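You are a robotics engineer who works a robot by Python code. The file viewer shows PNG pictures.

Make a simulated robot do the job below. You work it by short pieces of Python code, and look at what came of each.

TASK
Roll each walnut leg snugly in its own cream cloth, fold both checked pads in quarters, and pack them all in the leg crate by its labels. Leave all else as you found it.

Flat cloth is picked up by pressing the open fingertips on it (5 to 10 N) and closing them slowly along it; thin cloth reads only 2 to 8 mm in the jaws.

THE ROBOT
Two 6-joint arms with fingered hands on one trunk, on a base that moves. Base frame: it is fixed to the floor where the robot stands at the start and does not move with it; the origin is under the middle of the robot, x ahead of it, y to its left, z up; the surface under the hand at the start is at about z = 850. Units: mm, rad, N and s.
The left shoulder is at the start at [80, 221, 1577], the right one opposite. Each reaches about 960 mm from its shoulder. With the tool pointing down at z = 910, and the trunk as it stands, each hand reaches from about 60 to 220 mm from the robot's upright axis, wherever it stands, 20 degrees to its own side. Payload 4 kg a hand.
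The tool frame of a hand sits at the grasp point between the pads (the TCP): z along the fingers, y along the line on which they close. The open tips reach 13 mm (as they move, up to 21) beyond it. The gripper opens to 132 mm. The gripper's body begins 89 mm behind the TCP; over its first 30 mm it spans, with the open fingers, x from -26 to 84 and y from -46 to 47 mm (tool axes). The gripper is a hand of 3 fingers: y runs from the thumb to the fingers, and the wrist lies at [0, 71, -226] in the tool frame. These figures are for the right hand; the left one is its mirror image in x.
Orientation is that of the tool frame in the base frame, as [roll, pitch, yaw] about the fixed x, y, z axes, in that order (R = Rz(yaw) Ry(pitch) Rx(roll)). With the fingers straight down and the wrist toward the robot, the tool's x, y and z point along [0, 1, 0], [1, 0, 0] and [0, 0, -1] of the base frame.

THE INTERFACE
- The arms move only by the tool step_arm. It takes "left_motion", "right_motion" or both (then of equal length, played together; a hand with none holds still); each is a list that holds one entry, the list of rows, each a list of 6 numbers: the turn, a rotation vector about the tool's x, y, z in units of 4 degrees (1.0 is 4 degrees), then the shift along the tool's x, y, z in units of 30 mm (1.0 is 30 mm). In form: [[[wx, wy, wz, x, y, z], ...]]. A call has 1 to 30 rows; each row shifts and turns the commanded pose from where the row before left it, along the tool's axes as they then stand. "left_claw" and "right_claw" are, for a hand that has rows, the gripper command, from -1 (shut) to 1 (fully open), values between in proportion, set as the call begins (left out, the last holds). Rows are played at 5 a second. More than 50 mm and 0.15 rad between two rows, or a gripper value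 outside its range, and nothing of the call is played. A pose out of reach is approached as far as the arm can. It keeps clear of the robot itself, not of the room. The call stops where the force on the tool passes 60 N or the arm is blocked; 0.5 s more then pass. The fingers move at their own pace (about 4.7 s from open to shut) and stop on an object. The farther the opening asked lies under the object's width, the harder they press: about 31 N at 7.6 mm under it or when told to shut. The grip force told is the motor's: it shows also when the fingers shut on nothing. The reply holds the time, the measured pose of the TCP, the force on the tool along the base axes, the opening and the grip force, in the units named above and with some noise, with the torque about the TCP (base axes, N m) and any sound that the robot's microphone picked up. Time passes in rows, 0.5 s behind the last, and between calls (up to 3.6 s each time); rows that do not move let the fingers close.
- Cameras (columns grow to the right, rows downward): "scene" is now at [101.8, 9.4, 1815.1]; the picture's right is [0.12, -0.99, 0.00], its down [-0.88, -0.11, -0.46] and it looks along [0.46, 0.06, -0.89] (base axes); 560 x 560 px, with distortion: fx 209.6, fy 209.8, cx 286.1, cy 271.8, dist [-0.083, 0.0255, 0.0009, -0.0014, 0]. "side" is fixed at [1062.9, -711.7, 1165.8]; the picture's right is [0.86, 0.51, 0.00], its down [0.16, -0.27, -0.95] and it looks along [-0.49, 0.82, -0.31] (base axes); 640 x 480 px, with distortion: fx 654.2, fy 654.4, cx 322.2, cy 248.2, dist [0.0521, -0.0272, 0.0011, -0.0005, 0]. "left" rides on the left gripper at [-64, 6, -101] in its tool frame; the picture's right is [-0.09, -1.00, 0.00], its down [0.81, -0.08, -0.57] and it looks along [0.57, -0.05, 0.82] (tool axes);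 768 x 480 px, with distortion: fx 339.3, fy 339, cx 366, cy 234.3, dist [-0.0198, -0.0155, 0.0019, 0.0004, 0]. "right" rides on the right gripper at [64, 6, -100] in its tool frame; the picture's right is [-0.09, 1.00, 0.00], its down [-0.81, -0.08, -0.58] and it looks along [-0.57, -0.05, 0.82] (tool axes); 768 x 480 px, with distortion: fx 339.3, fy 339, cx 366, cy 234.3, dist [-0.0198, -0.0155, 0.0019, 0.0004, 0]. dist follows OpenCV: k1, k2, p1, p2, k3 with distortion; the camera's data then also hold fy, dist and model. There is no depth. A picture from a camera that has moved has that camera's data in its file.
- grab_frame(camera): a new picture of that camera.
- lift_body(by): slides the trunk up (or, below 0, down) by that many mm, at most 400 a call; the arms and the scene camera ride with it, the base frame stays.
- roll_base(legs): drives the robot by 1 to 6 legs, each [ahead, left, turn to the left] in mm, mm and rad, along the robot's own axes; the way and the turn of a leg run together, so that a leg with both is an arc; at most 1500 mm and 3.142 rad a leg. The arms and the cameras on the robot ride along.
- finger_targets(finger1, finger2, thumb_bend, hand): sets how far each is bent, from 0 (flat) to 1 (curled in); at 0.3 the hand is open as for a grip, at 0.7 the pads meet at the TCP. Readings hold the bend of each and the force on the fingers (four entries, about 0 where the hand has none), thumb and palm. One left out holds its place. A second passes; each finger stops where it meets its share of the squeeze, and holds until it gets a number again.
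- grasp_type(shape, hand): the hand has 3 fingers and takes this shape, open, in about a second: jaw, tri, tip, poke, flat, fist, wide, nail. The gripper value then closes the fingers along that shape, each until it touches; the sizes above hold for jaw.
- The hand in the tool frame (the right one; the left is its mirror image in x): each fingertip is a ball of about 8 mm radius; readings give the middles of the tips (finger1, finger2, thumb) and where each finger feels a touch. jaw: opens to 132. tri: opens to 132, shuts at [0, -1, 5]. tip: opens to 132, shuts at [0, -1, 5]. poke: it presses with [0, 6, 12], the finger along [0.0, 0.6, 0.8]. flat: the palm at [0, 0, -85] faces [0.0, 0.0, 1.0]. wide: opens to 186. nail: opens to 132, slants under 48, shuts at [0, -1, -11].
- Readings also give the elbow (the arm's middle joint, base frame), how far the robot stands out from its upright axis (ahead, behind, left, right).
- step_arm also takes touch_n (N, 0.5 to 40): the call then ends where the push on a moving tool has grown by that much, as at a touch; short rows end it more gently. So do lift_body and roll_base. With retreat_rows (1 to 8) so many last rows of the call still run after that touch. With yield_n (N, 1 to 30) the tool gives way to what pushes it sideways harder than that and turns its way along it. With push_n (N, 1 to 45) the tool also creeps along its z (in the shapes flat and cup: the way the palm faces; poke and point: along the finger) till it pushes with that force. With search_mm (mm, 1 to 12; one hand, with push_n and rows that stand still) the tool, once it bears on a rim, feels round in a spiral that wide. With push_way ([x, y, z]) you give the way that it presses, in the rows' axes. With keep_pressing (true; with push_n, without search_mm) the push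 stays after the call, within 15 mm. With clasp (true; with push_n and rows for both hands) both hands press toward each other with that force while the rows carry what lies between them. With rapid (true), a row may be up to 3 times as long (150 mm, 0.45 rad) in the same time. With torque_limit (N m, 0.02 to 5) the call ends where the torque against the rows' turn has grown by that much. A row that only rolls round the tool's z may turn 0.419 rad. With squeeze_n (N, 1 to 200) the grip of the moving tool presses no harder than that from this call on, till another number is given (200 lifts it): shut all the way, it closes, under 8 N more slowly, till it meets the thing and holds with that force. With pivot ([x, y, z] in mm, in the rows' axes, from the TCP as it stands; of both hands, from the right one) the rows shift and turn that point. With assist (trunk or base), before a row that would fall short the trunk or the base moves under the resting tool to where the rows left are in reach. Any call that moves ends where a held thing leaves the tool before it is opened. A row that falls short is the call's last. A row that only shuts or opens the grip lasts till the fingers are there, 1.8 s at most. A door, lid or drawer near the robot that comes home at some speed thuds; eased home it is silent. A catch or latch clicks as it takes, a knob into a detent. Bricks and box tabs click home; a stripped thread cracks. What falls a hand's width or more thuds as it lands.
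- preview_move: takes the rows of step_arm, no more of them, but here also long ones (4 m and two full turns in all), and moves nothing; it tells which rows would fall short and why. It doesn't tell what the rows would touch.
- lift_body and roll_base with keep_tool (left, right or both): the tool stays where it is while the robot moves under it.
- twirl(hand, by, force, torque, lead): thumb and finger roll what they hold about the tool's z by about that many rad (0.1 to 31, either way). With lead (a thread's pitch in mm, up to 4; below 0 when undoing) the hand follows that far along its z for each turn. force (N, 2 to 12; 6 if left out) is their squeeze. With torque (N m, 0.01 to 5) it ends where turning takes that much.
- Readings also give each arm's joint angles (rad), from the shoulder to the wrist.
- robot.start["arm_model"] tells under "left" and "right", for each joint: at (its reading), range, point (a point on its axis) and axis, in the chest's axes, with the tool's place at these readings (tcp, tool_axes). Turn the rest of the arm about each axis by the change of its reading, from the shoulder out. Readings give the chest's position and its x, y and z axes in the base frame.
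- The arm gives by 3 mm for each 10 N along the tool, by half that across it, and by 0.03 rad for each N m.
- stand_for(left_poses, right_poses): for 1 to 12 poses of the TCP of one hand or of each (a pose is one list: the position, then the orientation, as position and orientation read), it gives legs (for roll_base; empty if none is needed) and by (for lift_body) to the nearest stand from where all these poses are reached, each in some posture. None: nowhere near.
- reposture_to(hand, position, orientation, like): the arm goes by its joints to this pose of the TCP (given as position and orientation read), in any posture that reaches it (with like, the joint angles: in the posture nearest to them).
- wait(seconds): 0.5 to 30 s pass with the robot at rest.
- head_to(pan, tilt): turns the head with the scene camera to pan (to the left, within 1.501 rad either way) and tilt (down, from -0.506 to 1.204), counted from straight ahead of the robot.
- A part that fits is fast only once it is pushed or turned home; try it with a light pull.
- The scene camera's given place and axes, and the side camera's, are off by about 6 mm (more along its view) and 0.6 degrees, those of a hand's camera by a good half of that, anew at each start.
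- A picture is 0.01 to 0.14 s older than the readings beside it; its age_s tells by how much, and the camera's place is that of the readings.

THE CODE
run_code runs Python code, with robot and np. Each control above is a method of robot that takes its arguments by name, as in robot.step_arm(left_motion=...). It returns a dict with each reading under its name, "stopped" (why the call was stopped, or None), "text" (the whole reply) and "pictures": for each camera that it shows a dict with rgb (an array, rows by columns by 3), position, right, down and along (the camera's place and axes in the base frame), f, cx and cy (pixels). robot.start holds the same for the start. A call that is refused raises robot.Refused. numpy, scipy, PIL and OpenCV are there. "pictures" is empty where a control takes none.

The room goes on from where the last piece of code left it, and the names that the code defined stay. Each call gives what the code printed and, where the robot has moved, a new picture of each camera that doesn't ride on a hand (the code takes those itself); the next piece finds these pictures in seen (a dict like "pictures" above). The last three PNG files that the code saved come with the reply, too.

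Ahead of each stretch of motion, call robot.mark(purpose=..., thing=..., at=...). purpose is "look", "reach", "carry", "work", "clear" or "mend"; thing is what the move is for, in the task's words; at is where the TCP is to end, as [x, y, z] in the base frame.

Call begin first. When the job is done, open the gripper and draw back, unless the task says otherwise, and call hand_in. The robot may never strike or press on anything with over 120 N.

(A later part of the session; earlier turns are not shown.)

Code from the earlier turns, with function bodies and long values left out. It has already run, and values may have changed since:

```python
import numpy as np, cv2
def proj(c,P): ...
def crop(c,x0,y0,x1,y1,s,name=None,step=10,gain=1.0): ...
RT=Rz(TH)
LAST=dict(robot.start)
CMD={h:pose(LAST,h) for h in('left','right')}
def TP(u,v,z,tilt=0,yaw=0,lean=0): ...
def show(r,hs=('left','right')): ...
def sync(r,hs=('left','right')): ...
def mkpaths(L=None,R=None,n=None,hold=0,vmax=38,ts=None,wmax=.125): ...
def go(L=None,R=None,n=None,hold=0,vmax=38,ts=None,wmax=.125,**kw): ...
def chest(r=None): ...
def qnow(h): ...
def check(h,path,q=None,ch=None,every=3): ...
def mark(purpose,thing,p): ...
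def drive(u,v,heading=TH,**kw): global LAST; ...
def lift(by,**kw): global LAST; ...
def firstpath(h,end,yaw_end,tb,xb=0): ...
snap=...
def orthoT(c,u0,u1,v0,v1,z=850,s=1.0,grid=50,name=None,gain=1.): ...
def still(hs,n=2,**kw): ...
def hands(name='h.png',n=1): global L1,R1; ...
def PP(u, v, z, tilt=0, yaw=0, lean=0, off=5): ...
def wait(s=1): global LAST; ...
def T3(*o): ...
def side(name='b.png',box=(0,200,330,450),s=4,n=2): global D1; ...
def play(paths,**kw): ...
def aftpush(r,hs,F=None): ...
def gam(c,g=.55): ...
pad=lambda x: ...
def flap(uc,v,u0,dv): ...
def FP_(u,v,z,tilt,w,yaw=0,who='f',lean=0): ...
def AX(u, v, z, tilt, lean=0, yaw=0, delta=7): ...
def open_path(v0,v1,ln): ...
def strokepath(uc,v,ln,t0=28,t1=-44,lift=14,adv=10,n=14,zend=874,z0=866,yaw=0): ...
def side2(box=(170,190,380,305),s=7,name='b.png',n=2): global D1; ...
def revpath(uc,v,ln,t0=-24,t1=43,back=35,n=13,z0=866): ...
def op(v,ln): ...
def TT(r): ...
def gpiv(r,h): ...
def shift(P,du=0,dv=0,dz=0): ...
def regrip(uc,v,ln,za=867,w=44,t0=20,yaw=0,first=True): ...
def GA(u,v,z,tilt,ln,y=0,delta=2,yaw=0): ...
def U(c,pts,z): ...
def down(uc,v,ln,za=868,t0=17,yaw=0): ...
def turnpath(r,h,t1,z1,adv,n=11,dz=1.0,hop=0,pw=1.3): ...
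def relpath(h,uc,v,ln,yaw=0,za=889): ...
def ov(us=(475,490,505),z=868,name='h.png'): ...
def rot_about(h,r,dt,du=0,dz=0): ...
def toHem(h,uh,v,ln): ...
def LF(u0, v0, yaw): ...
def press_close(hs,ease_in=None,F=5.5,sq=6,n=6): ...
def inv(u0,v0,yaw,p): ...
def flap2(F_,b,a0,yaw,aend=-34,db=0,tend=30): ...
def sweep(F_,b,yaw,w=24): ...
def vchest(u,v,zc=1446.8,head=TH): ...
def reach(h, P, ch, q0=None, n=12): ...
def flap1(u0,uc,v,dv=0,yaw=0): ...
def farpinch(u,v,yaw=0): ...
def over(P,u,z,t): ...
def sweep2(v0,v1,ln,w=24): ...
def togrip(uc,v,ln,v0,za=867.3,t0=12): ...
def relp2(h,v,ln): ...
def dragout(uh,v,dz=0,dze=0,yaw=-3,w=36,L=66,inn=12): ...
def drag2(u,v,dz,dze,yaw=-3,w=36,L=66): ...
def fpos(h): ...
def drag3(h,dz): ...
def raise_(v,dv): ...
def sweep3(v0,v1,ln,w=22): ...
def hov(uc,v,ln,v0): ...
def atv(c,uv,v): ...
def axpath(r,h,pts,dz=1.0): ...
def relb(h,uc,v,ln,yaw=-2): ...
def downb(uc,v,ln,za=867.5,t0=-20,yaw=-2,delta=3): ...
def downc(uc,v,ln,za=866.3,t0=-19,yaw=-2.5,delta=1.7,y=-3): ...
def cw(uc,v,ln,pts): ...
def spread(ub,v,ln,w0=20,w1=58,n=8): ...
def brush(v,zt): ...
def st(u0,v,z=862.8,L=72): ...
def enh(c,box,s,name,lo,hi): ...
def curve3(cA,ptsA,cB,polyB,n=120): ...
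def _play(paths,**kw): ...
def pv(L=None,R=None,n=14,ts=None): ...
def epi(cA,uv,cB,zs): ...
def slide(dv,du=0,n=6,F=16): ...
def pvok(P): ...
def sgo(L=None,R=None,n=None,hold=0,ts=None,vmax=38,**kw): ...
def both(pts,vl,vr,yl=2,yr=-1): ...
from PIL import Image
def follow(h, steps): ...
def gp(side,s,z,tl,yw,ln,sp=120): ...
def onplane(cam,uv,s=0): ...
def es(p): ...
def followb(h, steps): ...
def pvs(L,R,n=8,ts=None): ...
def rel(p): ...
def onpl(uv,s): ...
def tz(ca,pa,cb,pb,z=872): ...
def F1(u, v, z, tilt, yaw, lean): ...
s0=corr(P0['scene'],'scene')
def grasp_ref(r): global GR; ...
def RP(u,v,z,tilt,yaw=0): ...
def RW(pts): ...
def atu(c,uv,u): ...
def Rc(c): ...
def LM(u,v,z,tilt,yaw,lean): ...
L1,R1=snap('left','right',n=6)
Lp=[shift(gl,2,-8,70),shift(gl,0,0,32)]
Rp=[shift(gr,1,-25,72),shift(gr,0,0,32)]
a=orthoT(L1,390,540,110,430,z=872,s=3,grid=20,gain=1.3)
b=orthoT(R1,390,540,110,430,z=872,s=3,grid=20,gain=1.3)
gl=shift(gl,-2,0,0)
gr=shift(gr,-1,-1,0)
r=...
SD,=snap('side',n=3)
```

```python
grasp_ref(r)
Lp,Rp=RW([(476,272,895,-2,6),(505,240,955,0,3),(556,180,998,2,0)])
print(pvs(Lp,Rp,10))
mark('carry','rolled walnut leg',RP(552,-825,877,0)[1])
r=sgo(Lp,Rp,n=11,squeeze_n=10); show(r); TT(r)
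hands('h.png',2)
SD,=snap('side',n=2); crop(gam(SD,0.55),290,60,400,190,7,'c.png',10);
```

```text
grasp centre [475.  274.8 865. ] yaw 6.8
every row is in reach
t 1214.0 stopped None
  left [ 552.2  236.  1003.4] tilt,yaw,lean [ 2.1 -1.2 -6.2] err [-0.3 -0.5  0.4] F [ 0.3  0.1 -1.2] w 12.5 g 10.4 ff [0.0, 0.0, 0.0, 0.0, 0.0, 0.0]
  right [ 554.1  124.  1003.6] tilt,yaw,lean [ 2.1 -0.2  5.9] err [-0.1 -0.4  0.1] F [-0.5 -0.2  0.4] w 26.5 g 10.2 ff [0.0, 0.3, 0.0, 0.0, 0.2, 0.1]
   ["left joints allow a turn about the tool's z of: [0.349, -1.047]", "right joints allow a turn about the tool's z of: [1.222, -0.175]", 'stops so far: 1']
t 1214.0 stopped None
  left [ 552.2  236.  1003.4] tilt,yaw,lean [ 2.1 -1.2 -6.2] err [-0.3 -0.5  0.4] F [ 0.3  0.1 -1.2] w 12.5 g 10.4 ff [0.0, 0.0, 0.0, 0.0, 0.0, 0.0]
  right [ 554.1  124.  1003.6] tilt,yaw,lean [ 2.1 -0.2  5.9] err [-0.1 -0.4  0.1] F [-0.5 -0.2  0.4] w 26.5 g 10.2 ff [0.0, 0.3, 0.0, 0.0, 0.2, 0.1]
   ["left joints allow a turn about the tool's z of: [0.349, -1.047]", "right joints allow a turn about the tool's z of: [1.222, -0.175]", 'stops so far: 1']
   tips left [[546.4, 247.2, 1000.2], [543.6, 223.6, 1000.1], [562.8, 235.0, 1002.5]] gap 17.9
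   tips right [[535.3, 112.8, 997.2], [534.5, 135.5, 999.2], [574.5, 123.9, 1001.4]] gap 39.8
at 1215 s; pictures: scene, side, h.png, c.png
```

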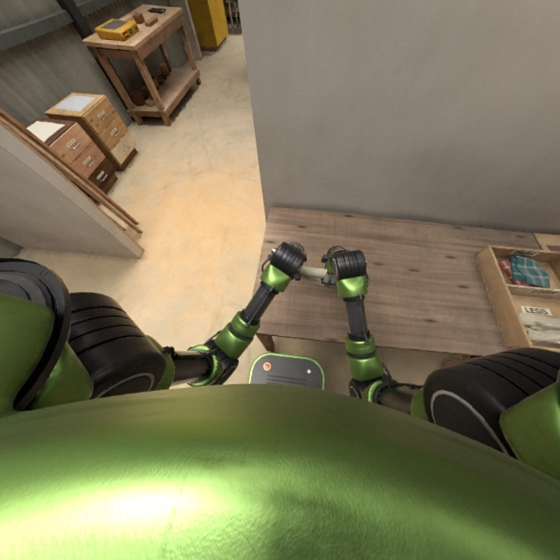

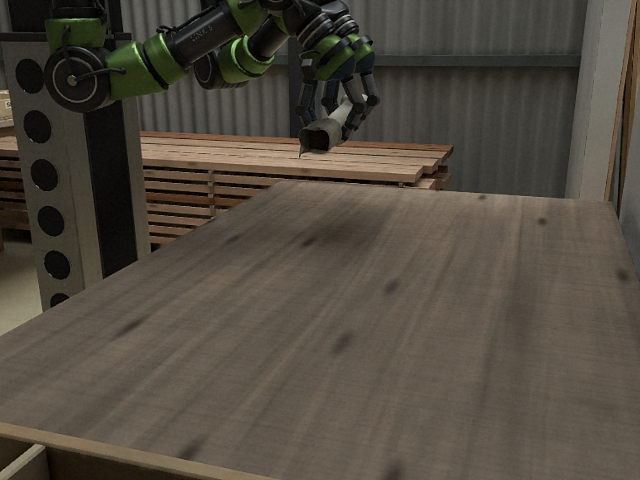

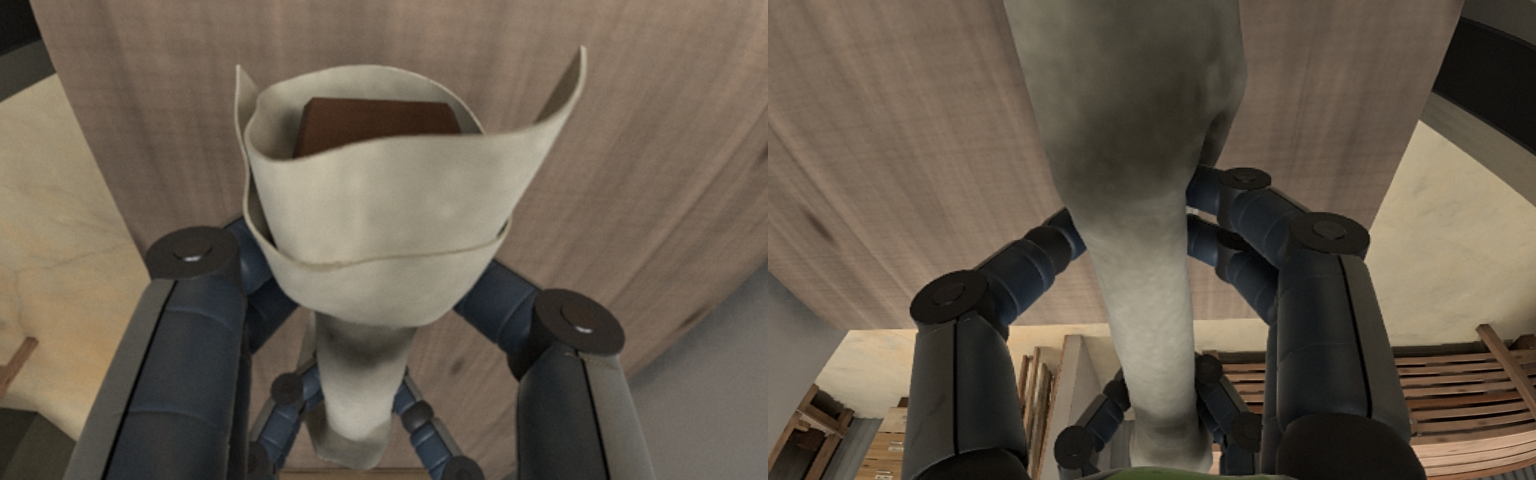

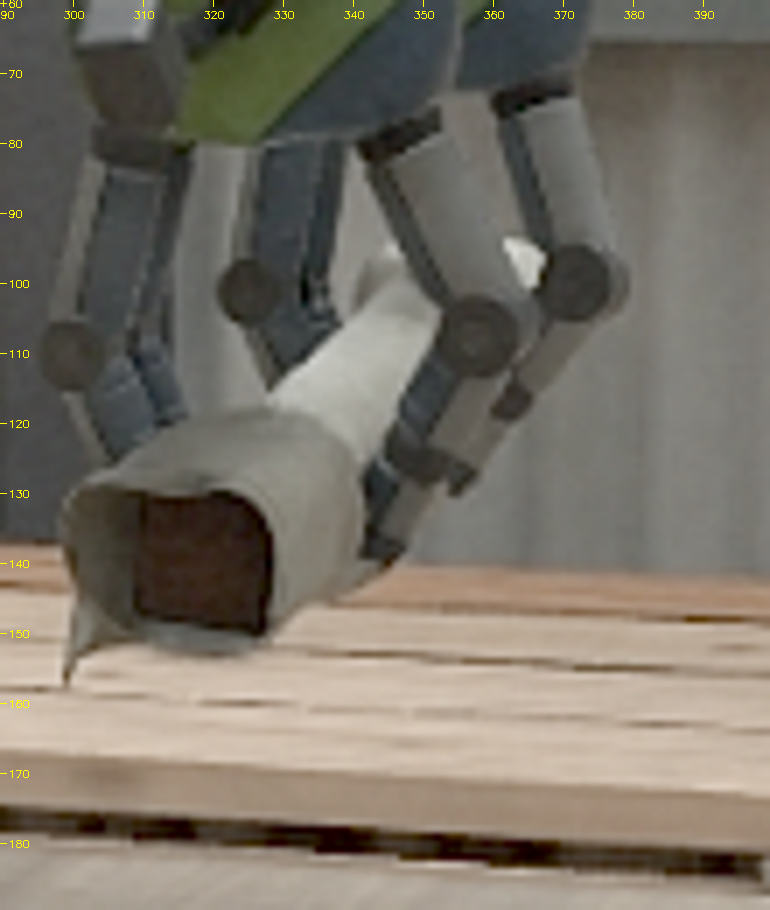

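```python
r=drive(84,-768); TT(r)
hands('h.png',3)
```

```text
base [  84.76 -771.14] 0.231
t 1243.7 stopped None
  left [ 541.7 -761.5 1003.4] tilt,yaw,lean [ 2.  -0.5 -5.7] err [0. 0. 0.] F [ 0.3 -1.6 -0.2] w 7.0 g 10.4 ff [0.1, 0.0, 0.0, 0.0, 0.1, 0.1]
  right [ 545.  -873.1 1003.3] tilt,yaw,lean [2.1 0.6 5.9] err [0. 0. 0.] F [ 0.7  0.2 -0.1] w 10.4 g 10.2 ff [0.0, 0.1, 0.0, 0.0, 0.1, 0.1]
   ['stops so far: 1']
   tips left [[538.3, -749.3, 999.1], [536.9, -773.4, 1001.0], [552.2, -761.5, 1002.2]] gap 14.6
   tips right [[538.7, -885.2, 998.8], [535.4, -860.9, 1000.3], [554.5, -873.5, 1003.0]] gap 17.6
at 1244 s; pictures: scene, side, h.png
```

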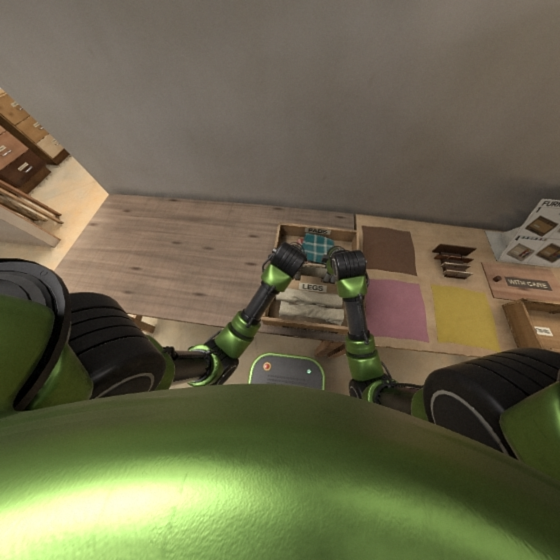

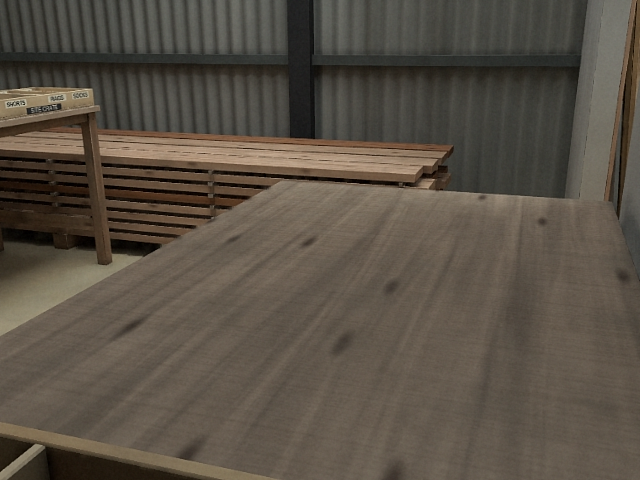

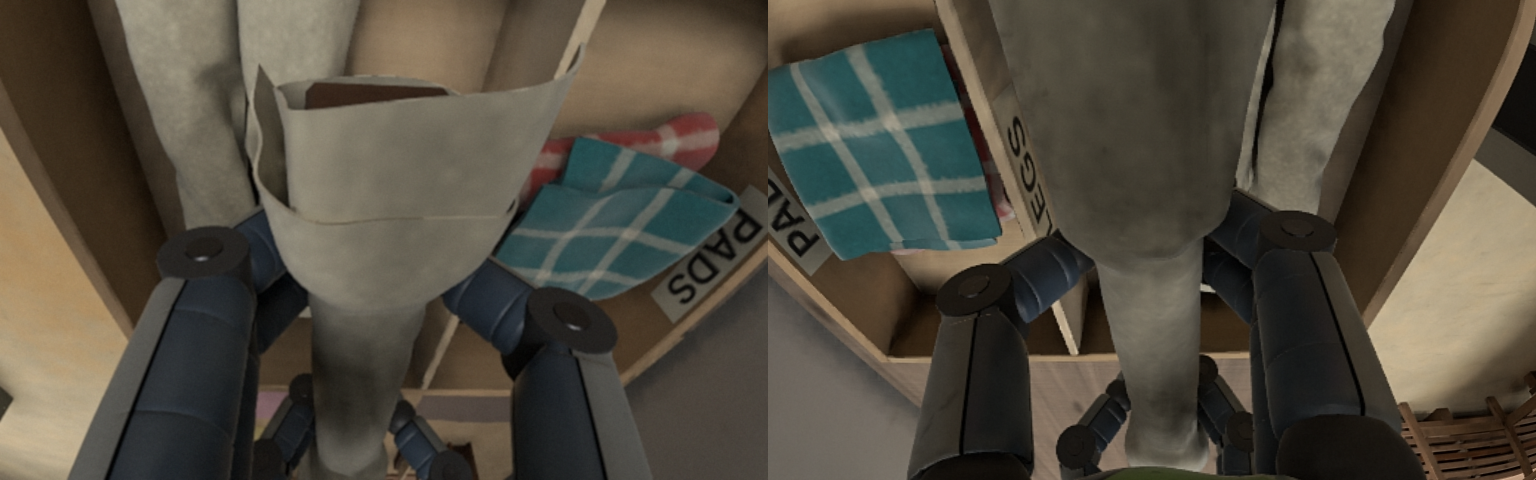

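```python
grasp_ref(LAST)
Lp,Rp=RW([(560,-821,955,6,0),(567,-823,900,9,0)])
L2,R2=RW([(563,-823,881,7,0),(554,-823,871.5,3,0)])
print(pvs(Lp+L2,Rp+R2,16))
r=sgo(Lp,Rp,n=8); show(r); TT(r)
hands('h.png',3)
```

```text
grasp centre [ 545.4 -817.3 1001.2] yaw 0.5
every row is in reach
t 1245.8 stopped None
  left [ 563.2 -767.   901.7] tilt,yaw,lean [ 9.1 -1.6 -5.6] err [-0.3  0.1 -0.1] F [ 0.6 -0.6 -0.3] w 7.0 g 9.5 ff [0.1, 0.0, 0.0, 0.0, 0.0, 0.1]
  right [ 565.8 -878.5  901.7] tilt,yaw,lean [9.3 0.7 5.7] err [-0.1  0.2 -0.3] F [-0.1 -0.4 -0.4] w 10.1 g 10.7 ff [0.0, 0.0, 0.1, 0.0, 0.0, 0.0]
   ["left joints allow a turn about the tool's z of: [0.349, -1.571]", "right joints allow a turn about the tool's z of: [1.745, -0.175]", 'stops so far: 1']
t 1245.8 stopped None
  left [ 563.2 -767.   901.7] tilt,yaw,lean [ 9.1 -1.6 -5.6] err [-0.3  0.1 -0.1] F [ 0.6 -0.6 -0.3] w 7.0 g 9.5 ff [0.1, 0.0, 0.0, 0.0, 0.0, 0.1]
  right [ 565.8 -878.5  901.7] tilt,yaw,lean [9.3 0.7 5.7] err [-0.1  0.2 -0.3] F [-0.1 -0.4 -0.4] w 10.1 g 10.7 ff [0.0, 0.0, 0.1, 0.0, 0.0, 0.0]
   ["left joints allow a turn about the tool's z of: [0.349, -1.571]", "right joints allow a turn about the tool's z of: [1.745, -0.175]", 'stops so far: 1']
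   tips left [[560.5, -754.8, 897.1], [558.7, -778.9, 898.8], [573.8, -767.0, 901.7]] gap 14.6
   tips right [[560.0, -890.6, 896.5], [558.0, -865.9, 897.3], [575.3, -878.0, 902.3]] gap 16.9
at 1246 s; pictures: scene, side, h.png
```

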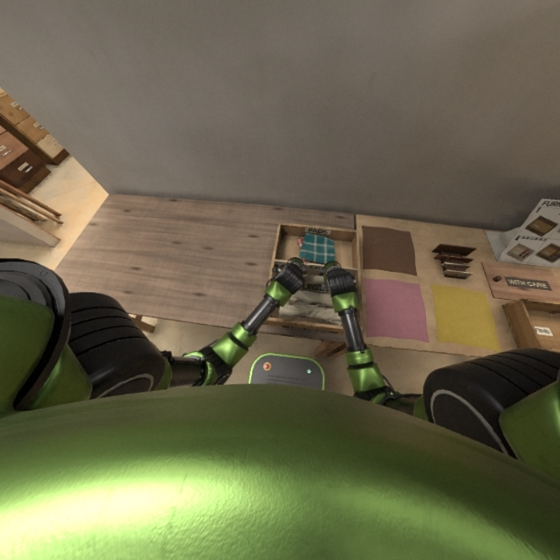

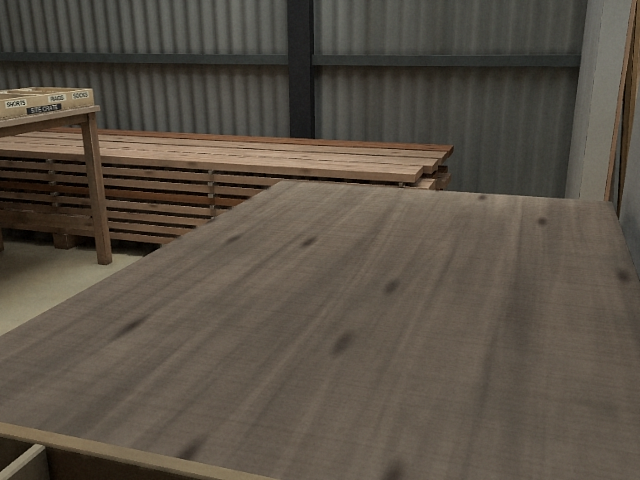

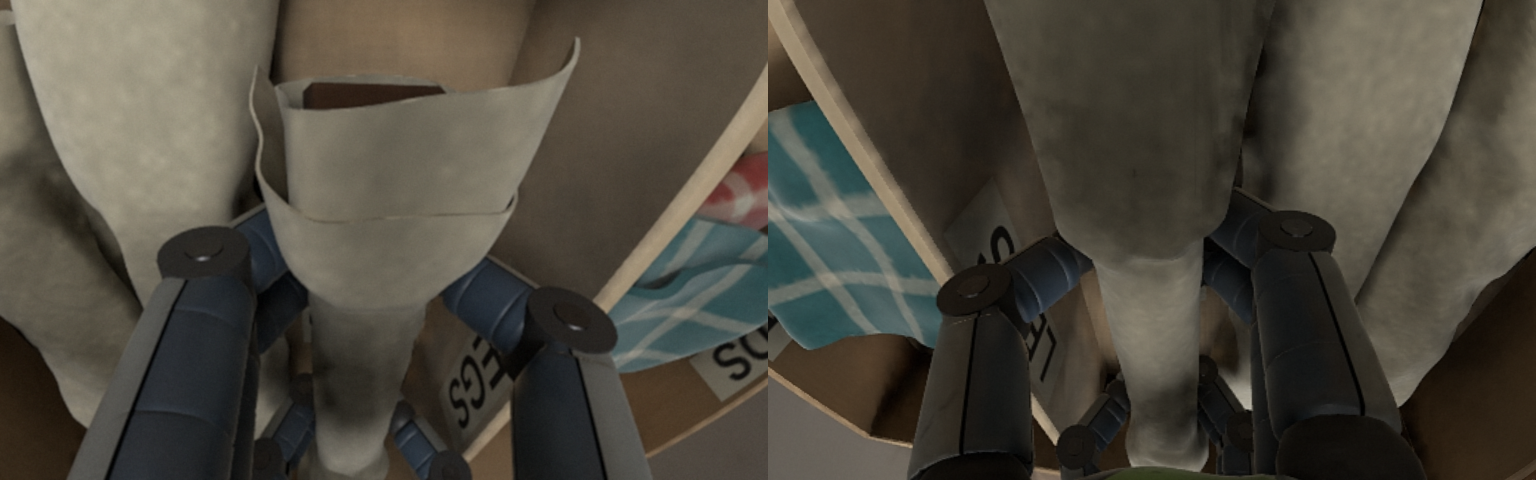

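```python
r=sgo(L2,R2,n=7,touch_n=6); show(r); TT(r)
hands('h.png',3)
```

```text
t 1248.0 stopped None
  left [ 551.2 -767.2  874.4] tilt,yaw,lean [ 2.9 -1.  -5.7] err [ 0.4 -0.1  0.7] F [-0.1 -1.1 -0.7] w 7.0 g 10.1 ff [0.1, 0.1, 0.1, 0.1, 0.0, 0.0]
  right [ 553.3 -878.7  873.8] tilt,yaw,lean [3.  0.2 5.9] err [ 0.1 -0.   0.2] F [0.5 0.3 1. ] w 8.1 g 10.5 ff [0.8, 0.0, 0.0, 0.0, 0.0, 0.0]
   ['right_touch: [[16.3, 4.8, 12.6], -, -]', "left joints allow a turn about the tool's z of: [0.349, -1.571]", "right joints allow a turn about the tool's z of: [1.745, 0.0]", 'stops so far: 1']
t 1248.0 stopped None
  left [ 551.2 -767.2  874.4] tilt,yaw,lean [ 2.9 -1.  -5.7] err [ 0.4 -0.1  0.7] F [-0.1 -1.1 -0.7] w 7.0 g 10.1 ff [0.1, 0.1, 0.1, 0.1, 0.0, 0.0]
  right [ 553.3 -878.7  873.8] tilt,yaw,lean [3.  0.2 5.9] err [ 0.1 -0.   0.2] F [0.5 0.3 1. ] w 8.1 g 10.5 ff [0.8, 0.0, 0.0, 0.0, 0.0, 0.0]
   ['right_touch: [[16.3, 4.8, 12.6], -, -]', "left joints allow a turn about the tool's z of: [0.349, -1.571]", "right joints allow a turn about the tool's z of: [1.745, 0.0]", 'stops so far: 1']
   tips left [[548.0, -755.0, 870.1], [546.3, -779.1, 871.9], [561.6, -767.3, 873.3]] gap 14.6
   tips right [[546.5, -890.1, 868.0], [545.0, -866.1, 870.3], [561.8, -878.8, 872.7]] gap 16.2
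at 1248 s; pictures: scene, side, h.png
```

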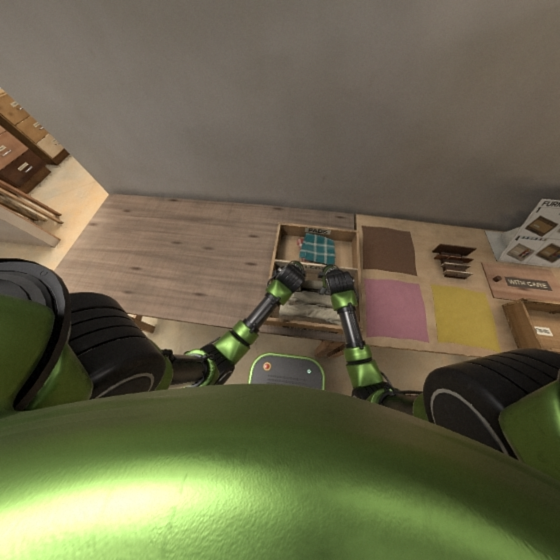

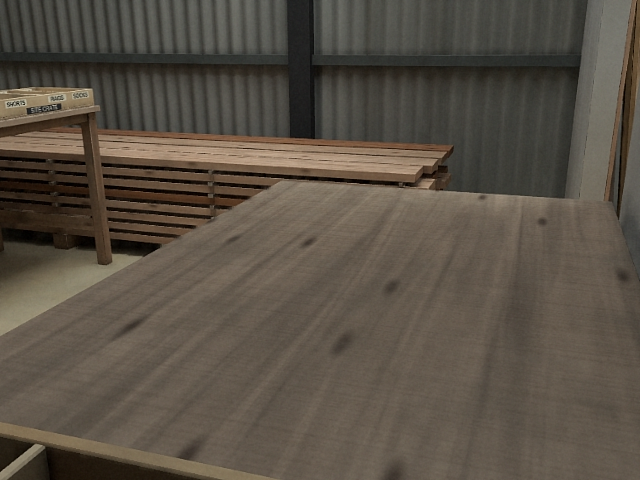

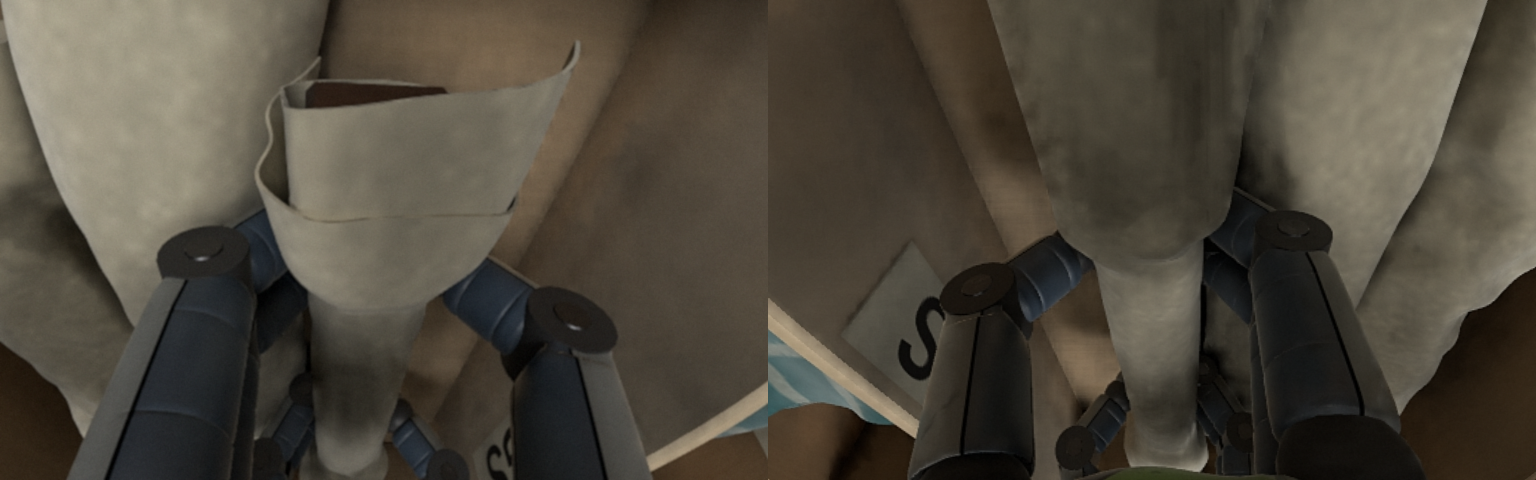

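```python
l0,r0=CMD['left'],CMD['right']
r=sgo([shift(l0,0.5,0,2),shift(l0,2,0,4.5)],[shift(r0,0,0,3),shift(r0,1,0,5)],n=8,ts=[0,2,8],lw=38,rw=38); show(r); TT(r)
hands('h.png',3)
```

```text
t 1251.1 stopped None
  left [ 552.3 -767.   877.9] tilt,yaw,lean [ 3.  -1.1 -5.7] err [-0.4  0.  -0.3] F [-0.2 -0.1 -0.8] w 29.1 g 0.7 ff [0.1, 0.1, 0.1, 0.0, 0.1, 0.0]
  right [ 553.9 -878.6  878.4] tilt,yaw,lean [3.  0.2 5.9] err [-0.2  0.1 -0.2] F [-0.1 -0.3 -0.2] w 29.6 g 0.5 ff [0.0, 0.0, 0.0, 0.0, 0.1, 0.0]
   ["left joints allow a turn about the tool's z of: [0.349, -1.571]", "right joints allow a turn about the tool's z of: [1.745, 0.0]", 'stops so far: 1']
t 1251.1 stopped None
  left [ 552.3 -767.   877.9] tilt,yaw,lean [ 3.  -1.1 -5.7] err [-0.4  0.  -0.3] F [-0.2 -0.1 -0.8] w 29.1 g 0.7 ff [0.1, 0.1, 0.1, 0.0, 0.1, 0.0]
  right [ 553.9 -878.6  878.4] tilt,yaw,lean [3.  0.2 5.9] err [-0.2  0.1 -0.2] F [-0.1 -0.3 -0.2] w 29.6 g 0.5 ff [0.0, 0.0, 0.0, 0.0, 0.1, 0.0]
   ["left joints allow a turn about the tool's z of: [0.349, -1.571]", "right joints allow a turn about the tool's z of: [1.745, 0.0]", 'stops so far: 1']
   tips left [[527.1, -754.6, 870.4], [529.3, -779.8, 872.7], [575.0, -767.5, 874.5]] gap 47.0
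   tips right [[531.1, -889.9, 870.6], [531.2, -866.1, 872.9], [578.6, -878.0, 875.6]] gap 47.6
at 1251 s; pictures: scene, side, h.png
```

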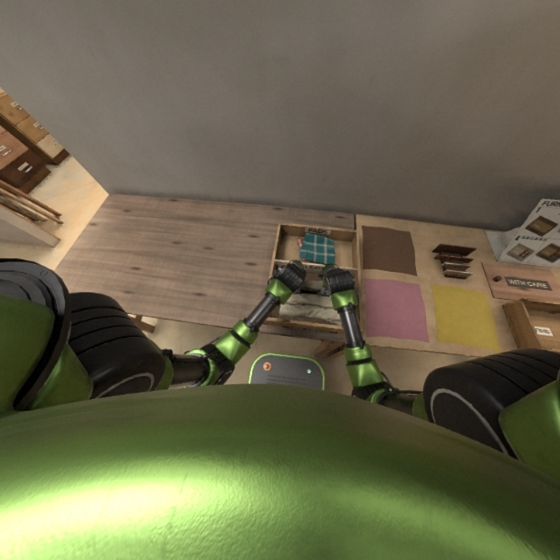

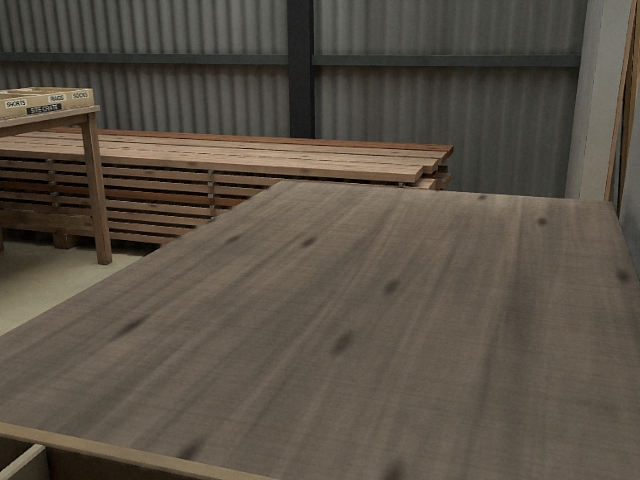

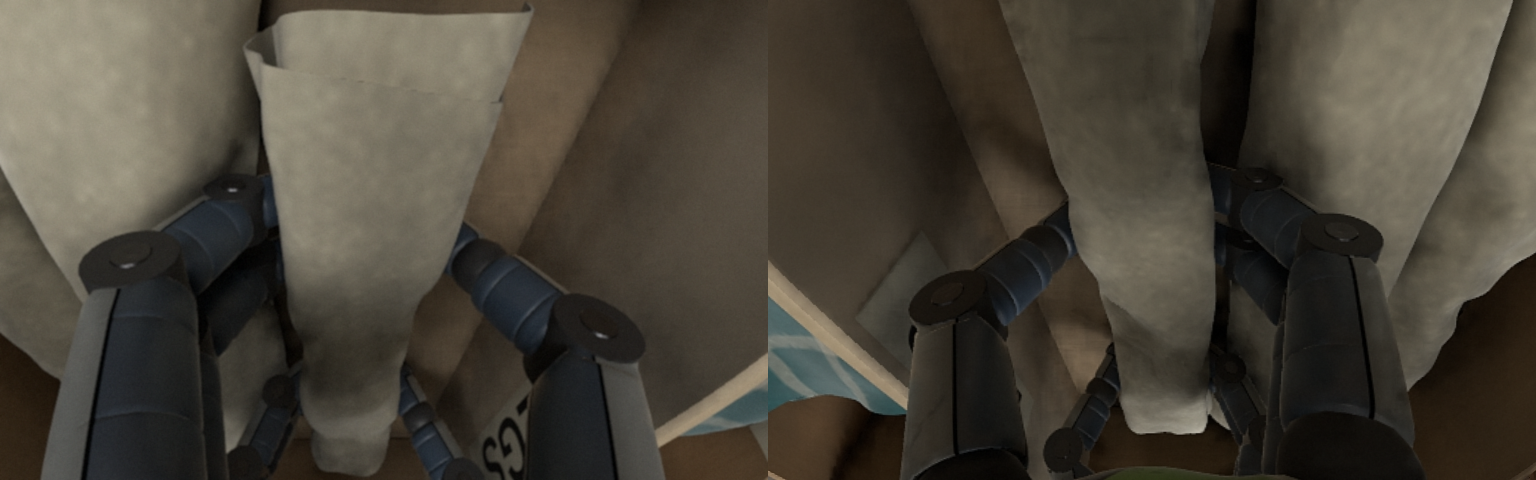

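```python
l0,r0=CMD['left'],CMD['right']
mark('clear','rolled walnut leg',shift(r0,-10,0,110))
r=sgo([shift(l0,0,0,1),shift(l0,0,0,8),shift(l0,0,0,55)],[shift(r0,0,0,1),shift(r0,0,0,8),shift(r0,0,0,55)],n=10,ts=[0,2,4.5,10],lw=43,rw=43); show(r); TT(r)
hands('h.png',3)
```

```text
t 1254.4 stopped None
  left [ 552.2 -766.7  933.3] tilt,yaw,lean [ 3.  -1.1 -5.7] err [-0.6  0.4  0.1] F [-0.1 -0.5 -0.1] w 43.2 g 0.1 ff [0.1, 0.0, 0.0, 0.0, 0.0, 0.0]
  right [ 554.  -878.2  933.3] tilt,yaw,lean [3.  0.2 5.9] err [-0.2  0.5 -0.3] F [ 0.5 -0.7  0.6] w 42.4 g 0.1 ff [0.0, 0.0, 0.0, 0.0, 0.0, 0.0]
   ["left joints allow a turn about the tool's z of: [0.349, -1.396]", "right joints allow a turn about the tool's z of: [1.571, 0.0]", 'stops so far: 1']
t 1254.4 stopped None
  left [ 552.2 -766.7  933.3] tilt,yaw,lean [ 3.  -1.1 -5.7] err [-0.6  0.4  0.1] F [-0.1 -0.5 -0.1] w 43.2 g 0.1 ff [0.1, 0.0, 0.0, 0.0, 0.0, 0.0]
  right [ 554.  -878.2  933.3] tilt,yaw,lean [3.  0.2 5.9] err [-0.2  0.5 -0.3] F [ 0.5 -0.7  0.6] w 42.4 g 0.1 ff [0.0, 0.0, 0.0, 0.0, 0.0, 0.0]
   ["left joints allow a turn about the tool's z of: [0.349, -1.396]", "right joints allow a turn about the tool's z of: [1.571, 0.0]", 'stops so far: 1']
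   tips left [[523.8, -755.5, 926.2], [522.0, -779.1, 927.3], [583.7, -767.3, 930.5]] gap 60.9
   tips right [[524.9, -889.8, 925.0], [525.1, -866.1, 928.5], [584.5, -878.0, 930.8]] gap 59.6
at 1254 s; pictures: scene, side, h.png
```

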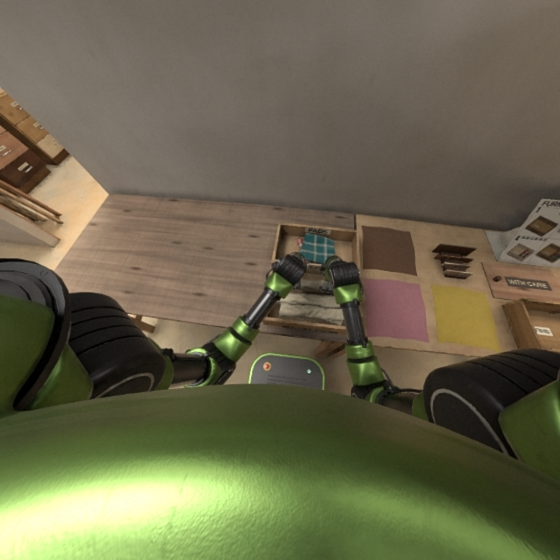

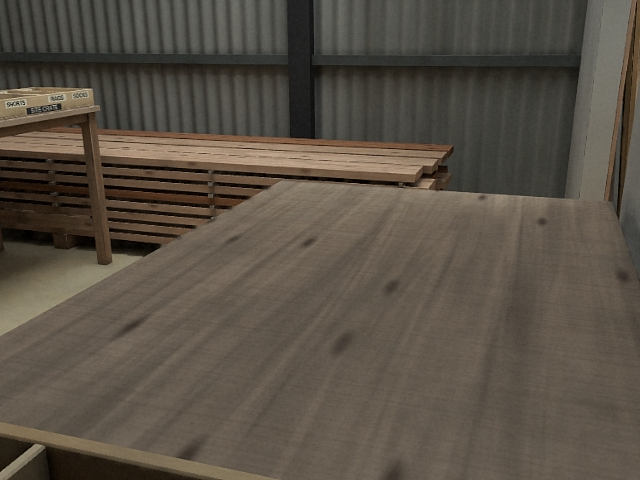

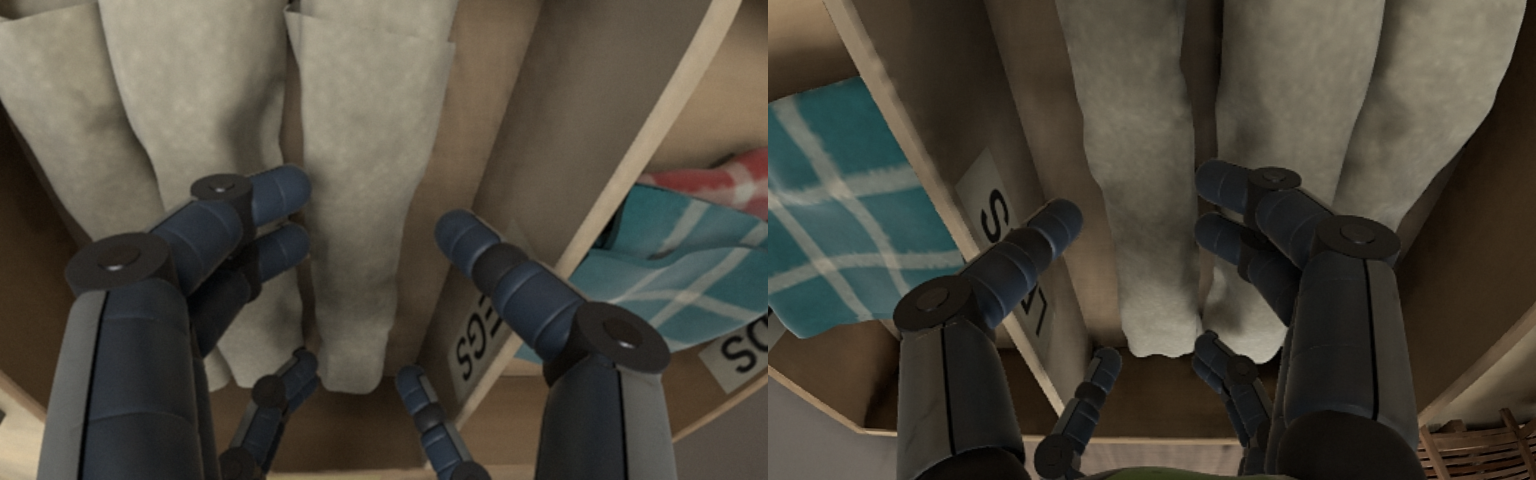

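```python
Lp=[TP(545,-752,990,2,2,-6),TP(510,-610,1050,0,10,-8)]
Rp=[TP(547,-888,990,2,-3,6),TP(510,-985,1050,0,-16,8)]
print(pvs(Lp,Rp,9))
mark('clear','leg crate',Rp[-1])
r=sgo(Lp,Rp,n=10,lw=110,rw=110); show(r)
L1,R1=snap('left','right',n=8); S1,=snap('scene',n=8)
Image.fromarray(np.hstack([gam(L1,0.7)['rgb'],gam(R1,0.7)['rgb']])).save('h.png')
a=orthoT(L1,360,840,-1030,-650,z=884,s=2,grid=20,gain=1.6); b=orthoT(R1,360,840,-1030,-650,z=884,s=2,grid=20,gain=1.6)
Image.fromarray(np.hstack([a,b])).save('b.png')
crop(gam(S1,0.8),255,215,375,340,8,'c.png',10);
```

```text
every row is in reach
t 1256.9 stopped None
  left [ 509.9 -609.5 1049.7] tilt,yaw,lean [-0.2  9.8 -8.1] err [-0.1  0.5 -0.3] F [-0.1 -0.3  0. ] w 110.5 g 0.0 ff [0.0, 0.0, 0.1, 0.1, 0.0, 0.0]
  right [ 510.6 -984.4 1050. ] tilt,yaw,lean [ -0.1 -16.    8. ] err [0.6 0.6 0. ] F [0.1 0.1 0.5] w 109.5 g 0.0 ff [0.0, 0.0, 0.0, 0.0, 0.1, 0.0]
   ["left joints allow a turn about the tool's z of: [0.175, -0.873]", "right joints allow a turn about the tool's z of: [0.873, -0.175]", 'stops so far: 1']
t 1256.9 stopped None
  left [ 509.9 -609.5 1049.7] tilt,yaw,lean [-0.2  9.8 -8.1] err [-0.1  0.5 -0.3] F [-0.1 -0.3  0. ] w 110.5 g 0.0 ff [0.0, 0.0, 0.1, 0.1, 0.0, 0.0]
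  right [ 510.6 -984.4 1050. ] tilt,yaw,lean [ -0.1 -16.    8. ] err [0.6 0.6 0. ] F [0.1 0.1 0.5] w 109.5 g 0.0 ff [0.0, 0.0, 0.0, 0.0, 0.1, 0.0]
   ["left joints allow a turn about the tool's z of: [0.175, -0.873]", "right joints allow a turn about the tool's z of: [0.873, -0.175]", 'stops so far: 1']
at 1257 s; pictures: scene, side, h.png, b.png, c.png
```

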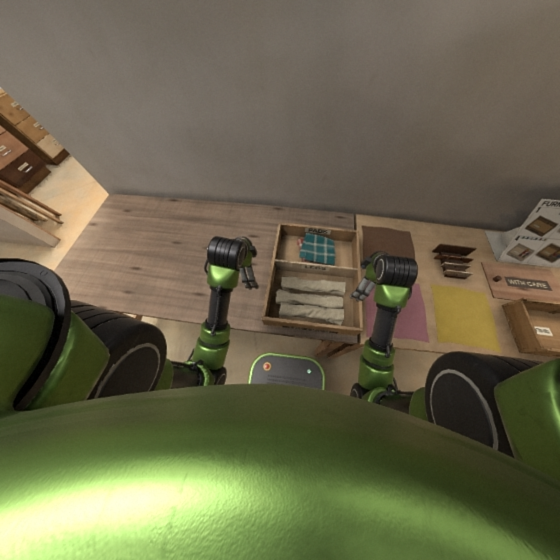

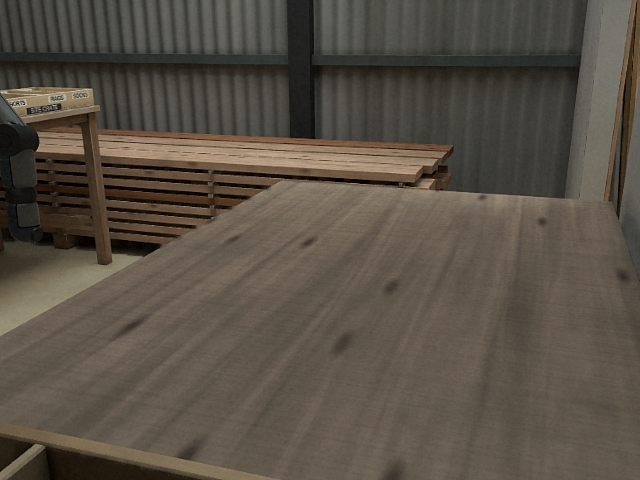

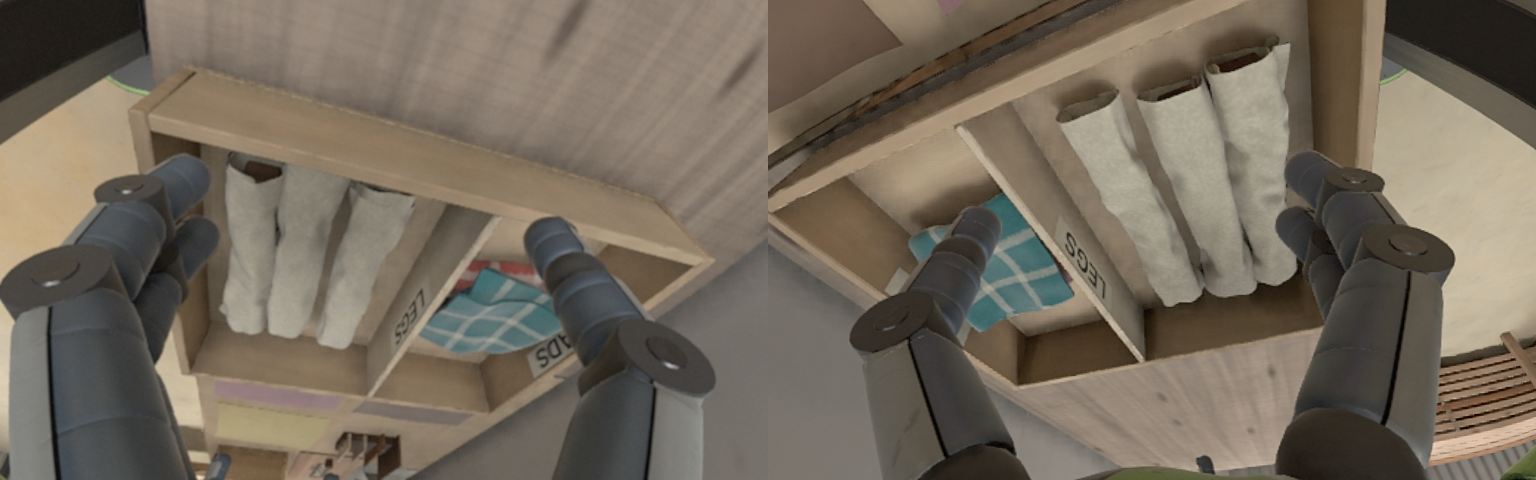

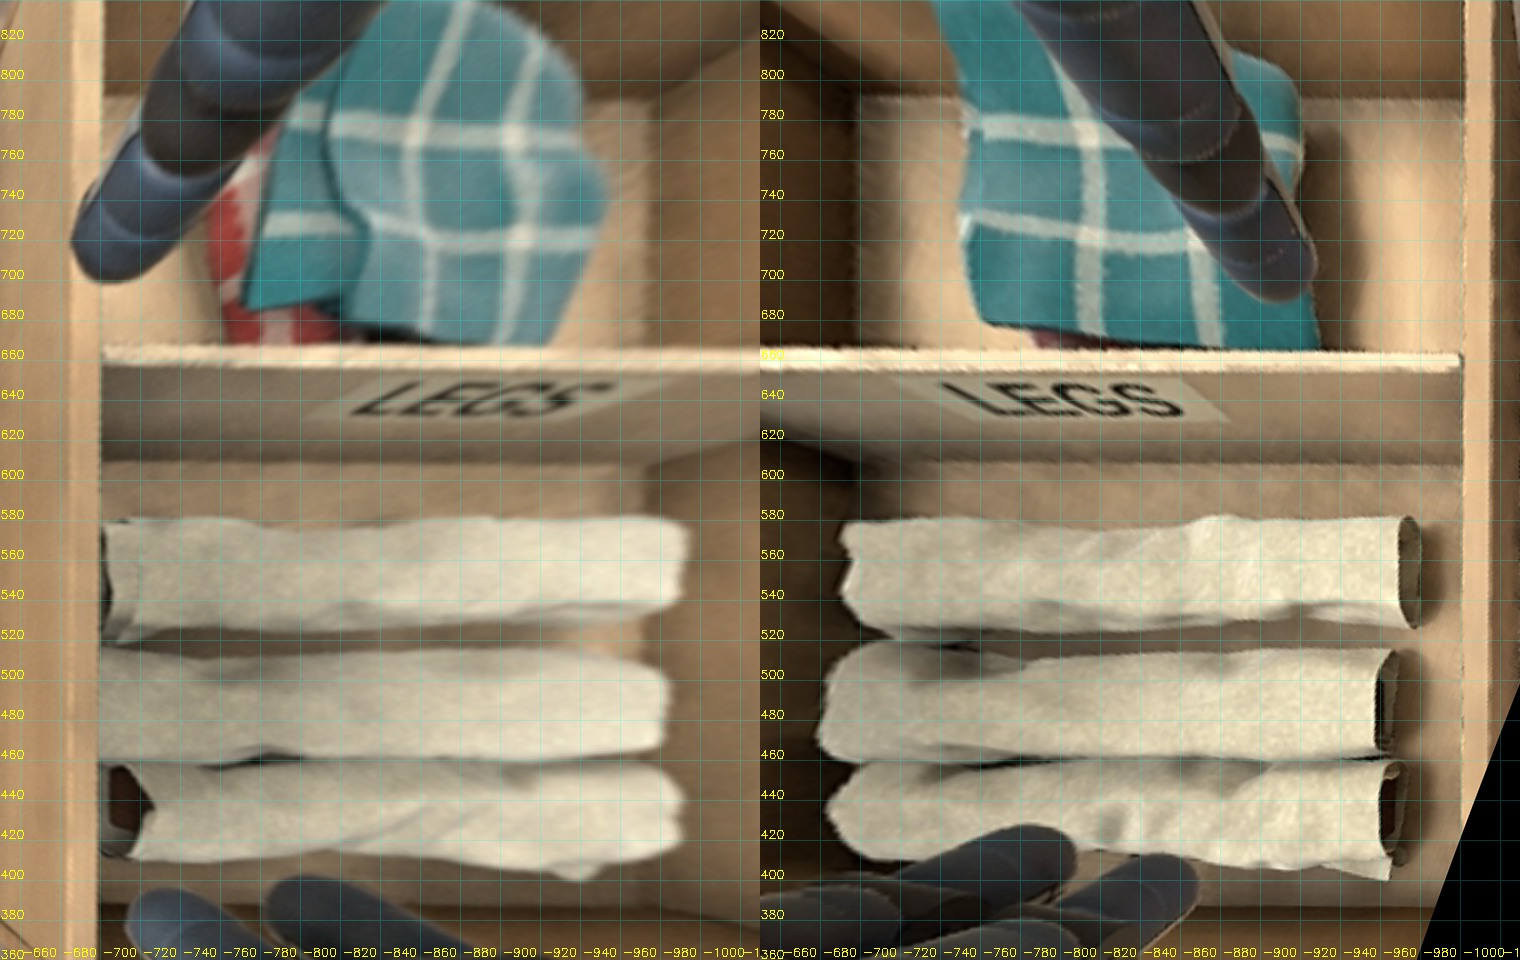

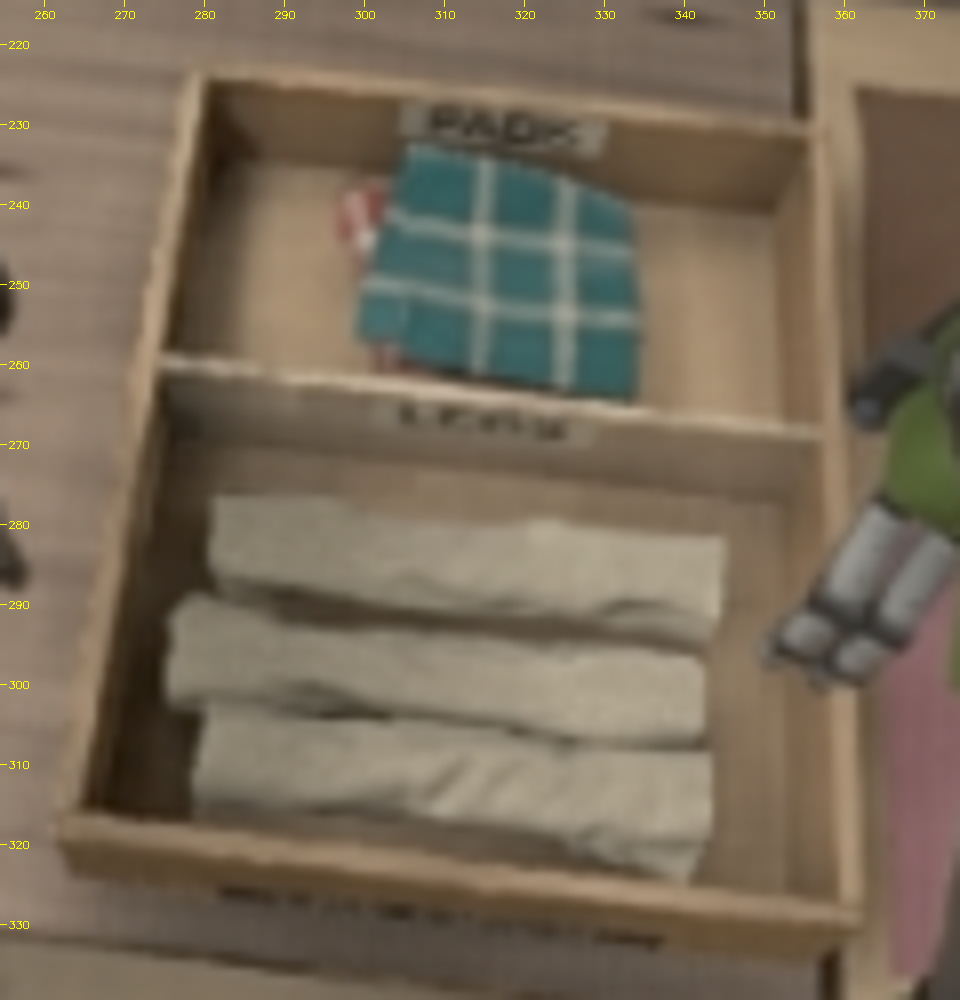

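```python
S1,=snap('scene',n=24)
def wallview(c,u,v0,v1,z0,z1,s=3):
    vs=np.arange(v1,v0,-1/s); zs=np.arange(z1,z0,-1/s); V,Z=np.meshgrid(vs,zs)
    P=np.stack([np.full(V.size,u),V.ravel(),Z.ravel()],1)@RT.T
    uv=proj(c,P).astype(np.float32).reshape(V.shape+(2,))
    return cv2.remap(c['rgb'],uv[...,0],uv[...,1],cv2.INTER_CUBIC)
a=wallview(S1,364,-1040,-640,840,945); a=np.clip(a*2.0,0,255).astype(np.uint8)
b=wallview(s0,364,-1040,-640,840,945); b=np.clip(b*2.0,0,255).astype(np.uint8)
Image.fromarray(np.vstack([a,b])).save('a.png')
a=crop(gam(L1,0.6),400,240,600,380,4,None,10); b=crop(gam(R1,0.6),120,180,320,350,4,None,10)
h=max(a.shape[0],b.shape[0]); a=np.pad(a,((0,h-a.shape[0]),(0,0),(0,0)))
Image.fromarray(np.hstack([a,b])).save('b.png')
crop(gam(R1,0.6),270,20,550,150,5,'c.png',10);
```

```text
at 1257 s; pictures: a.png, b.png, c.png
```

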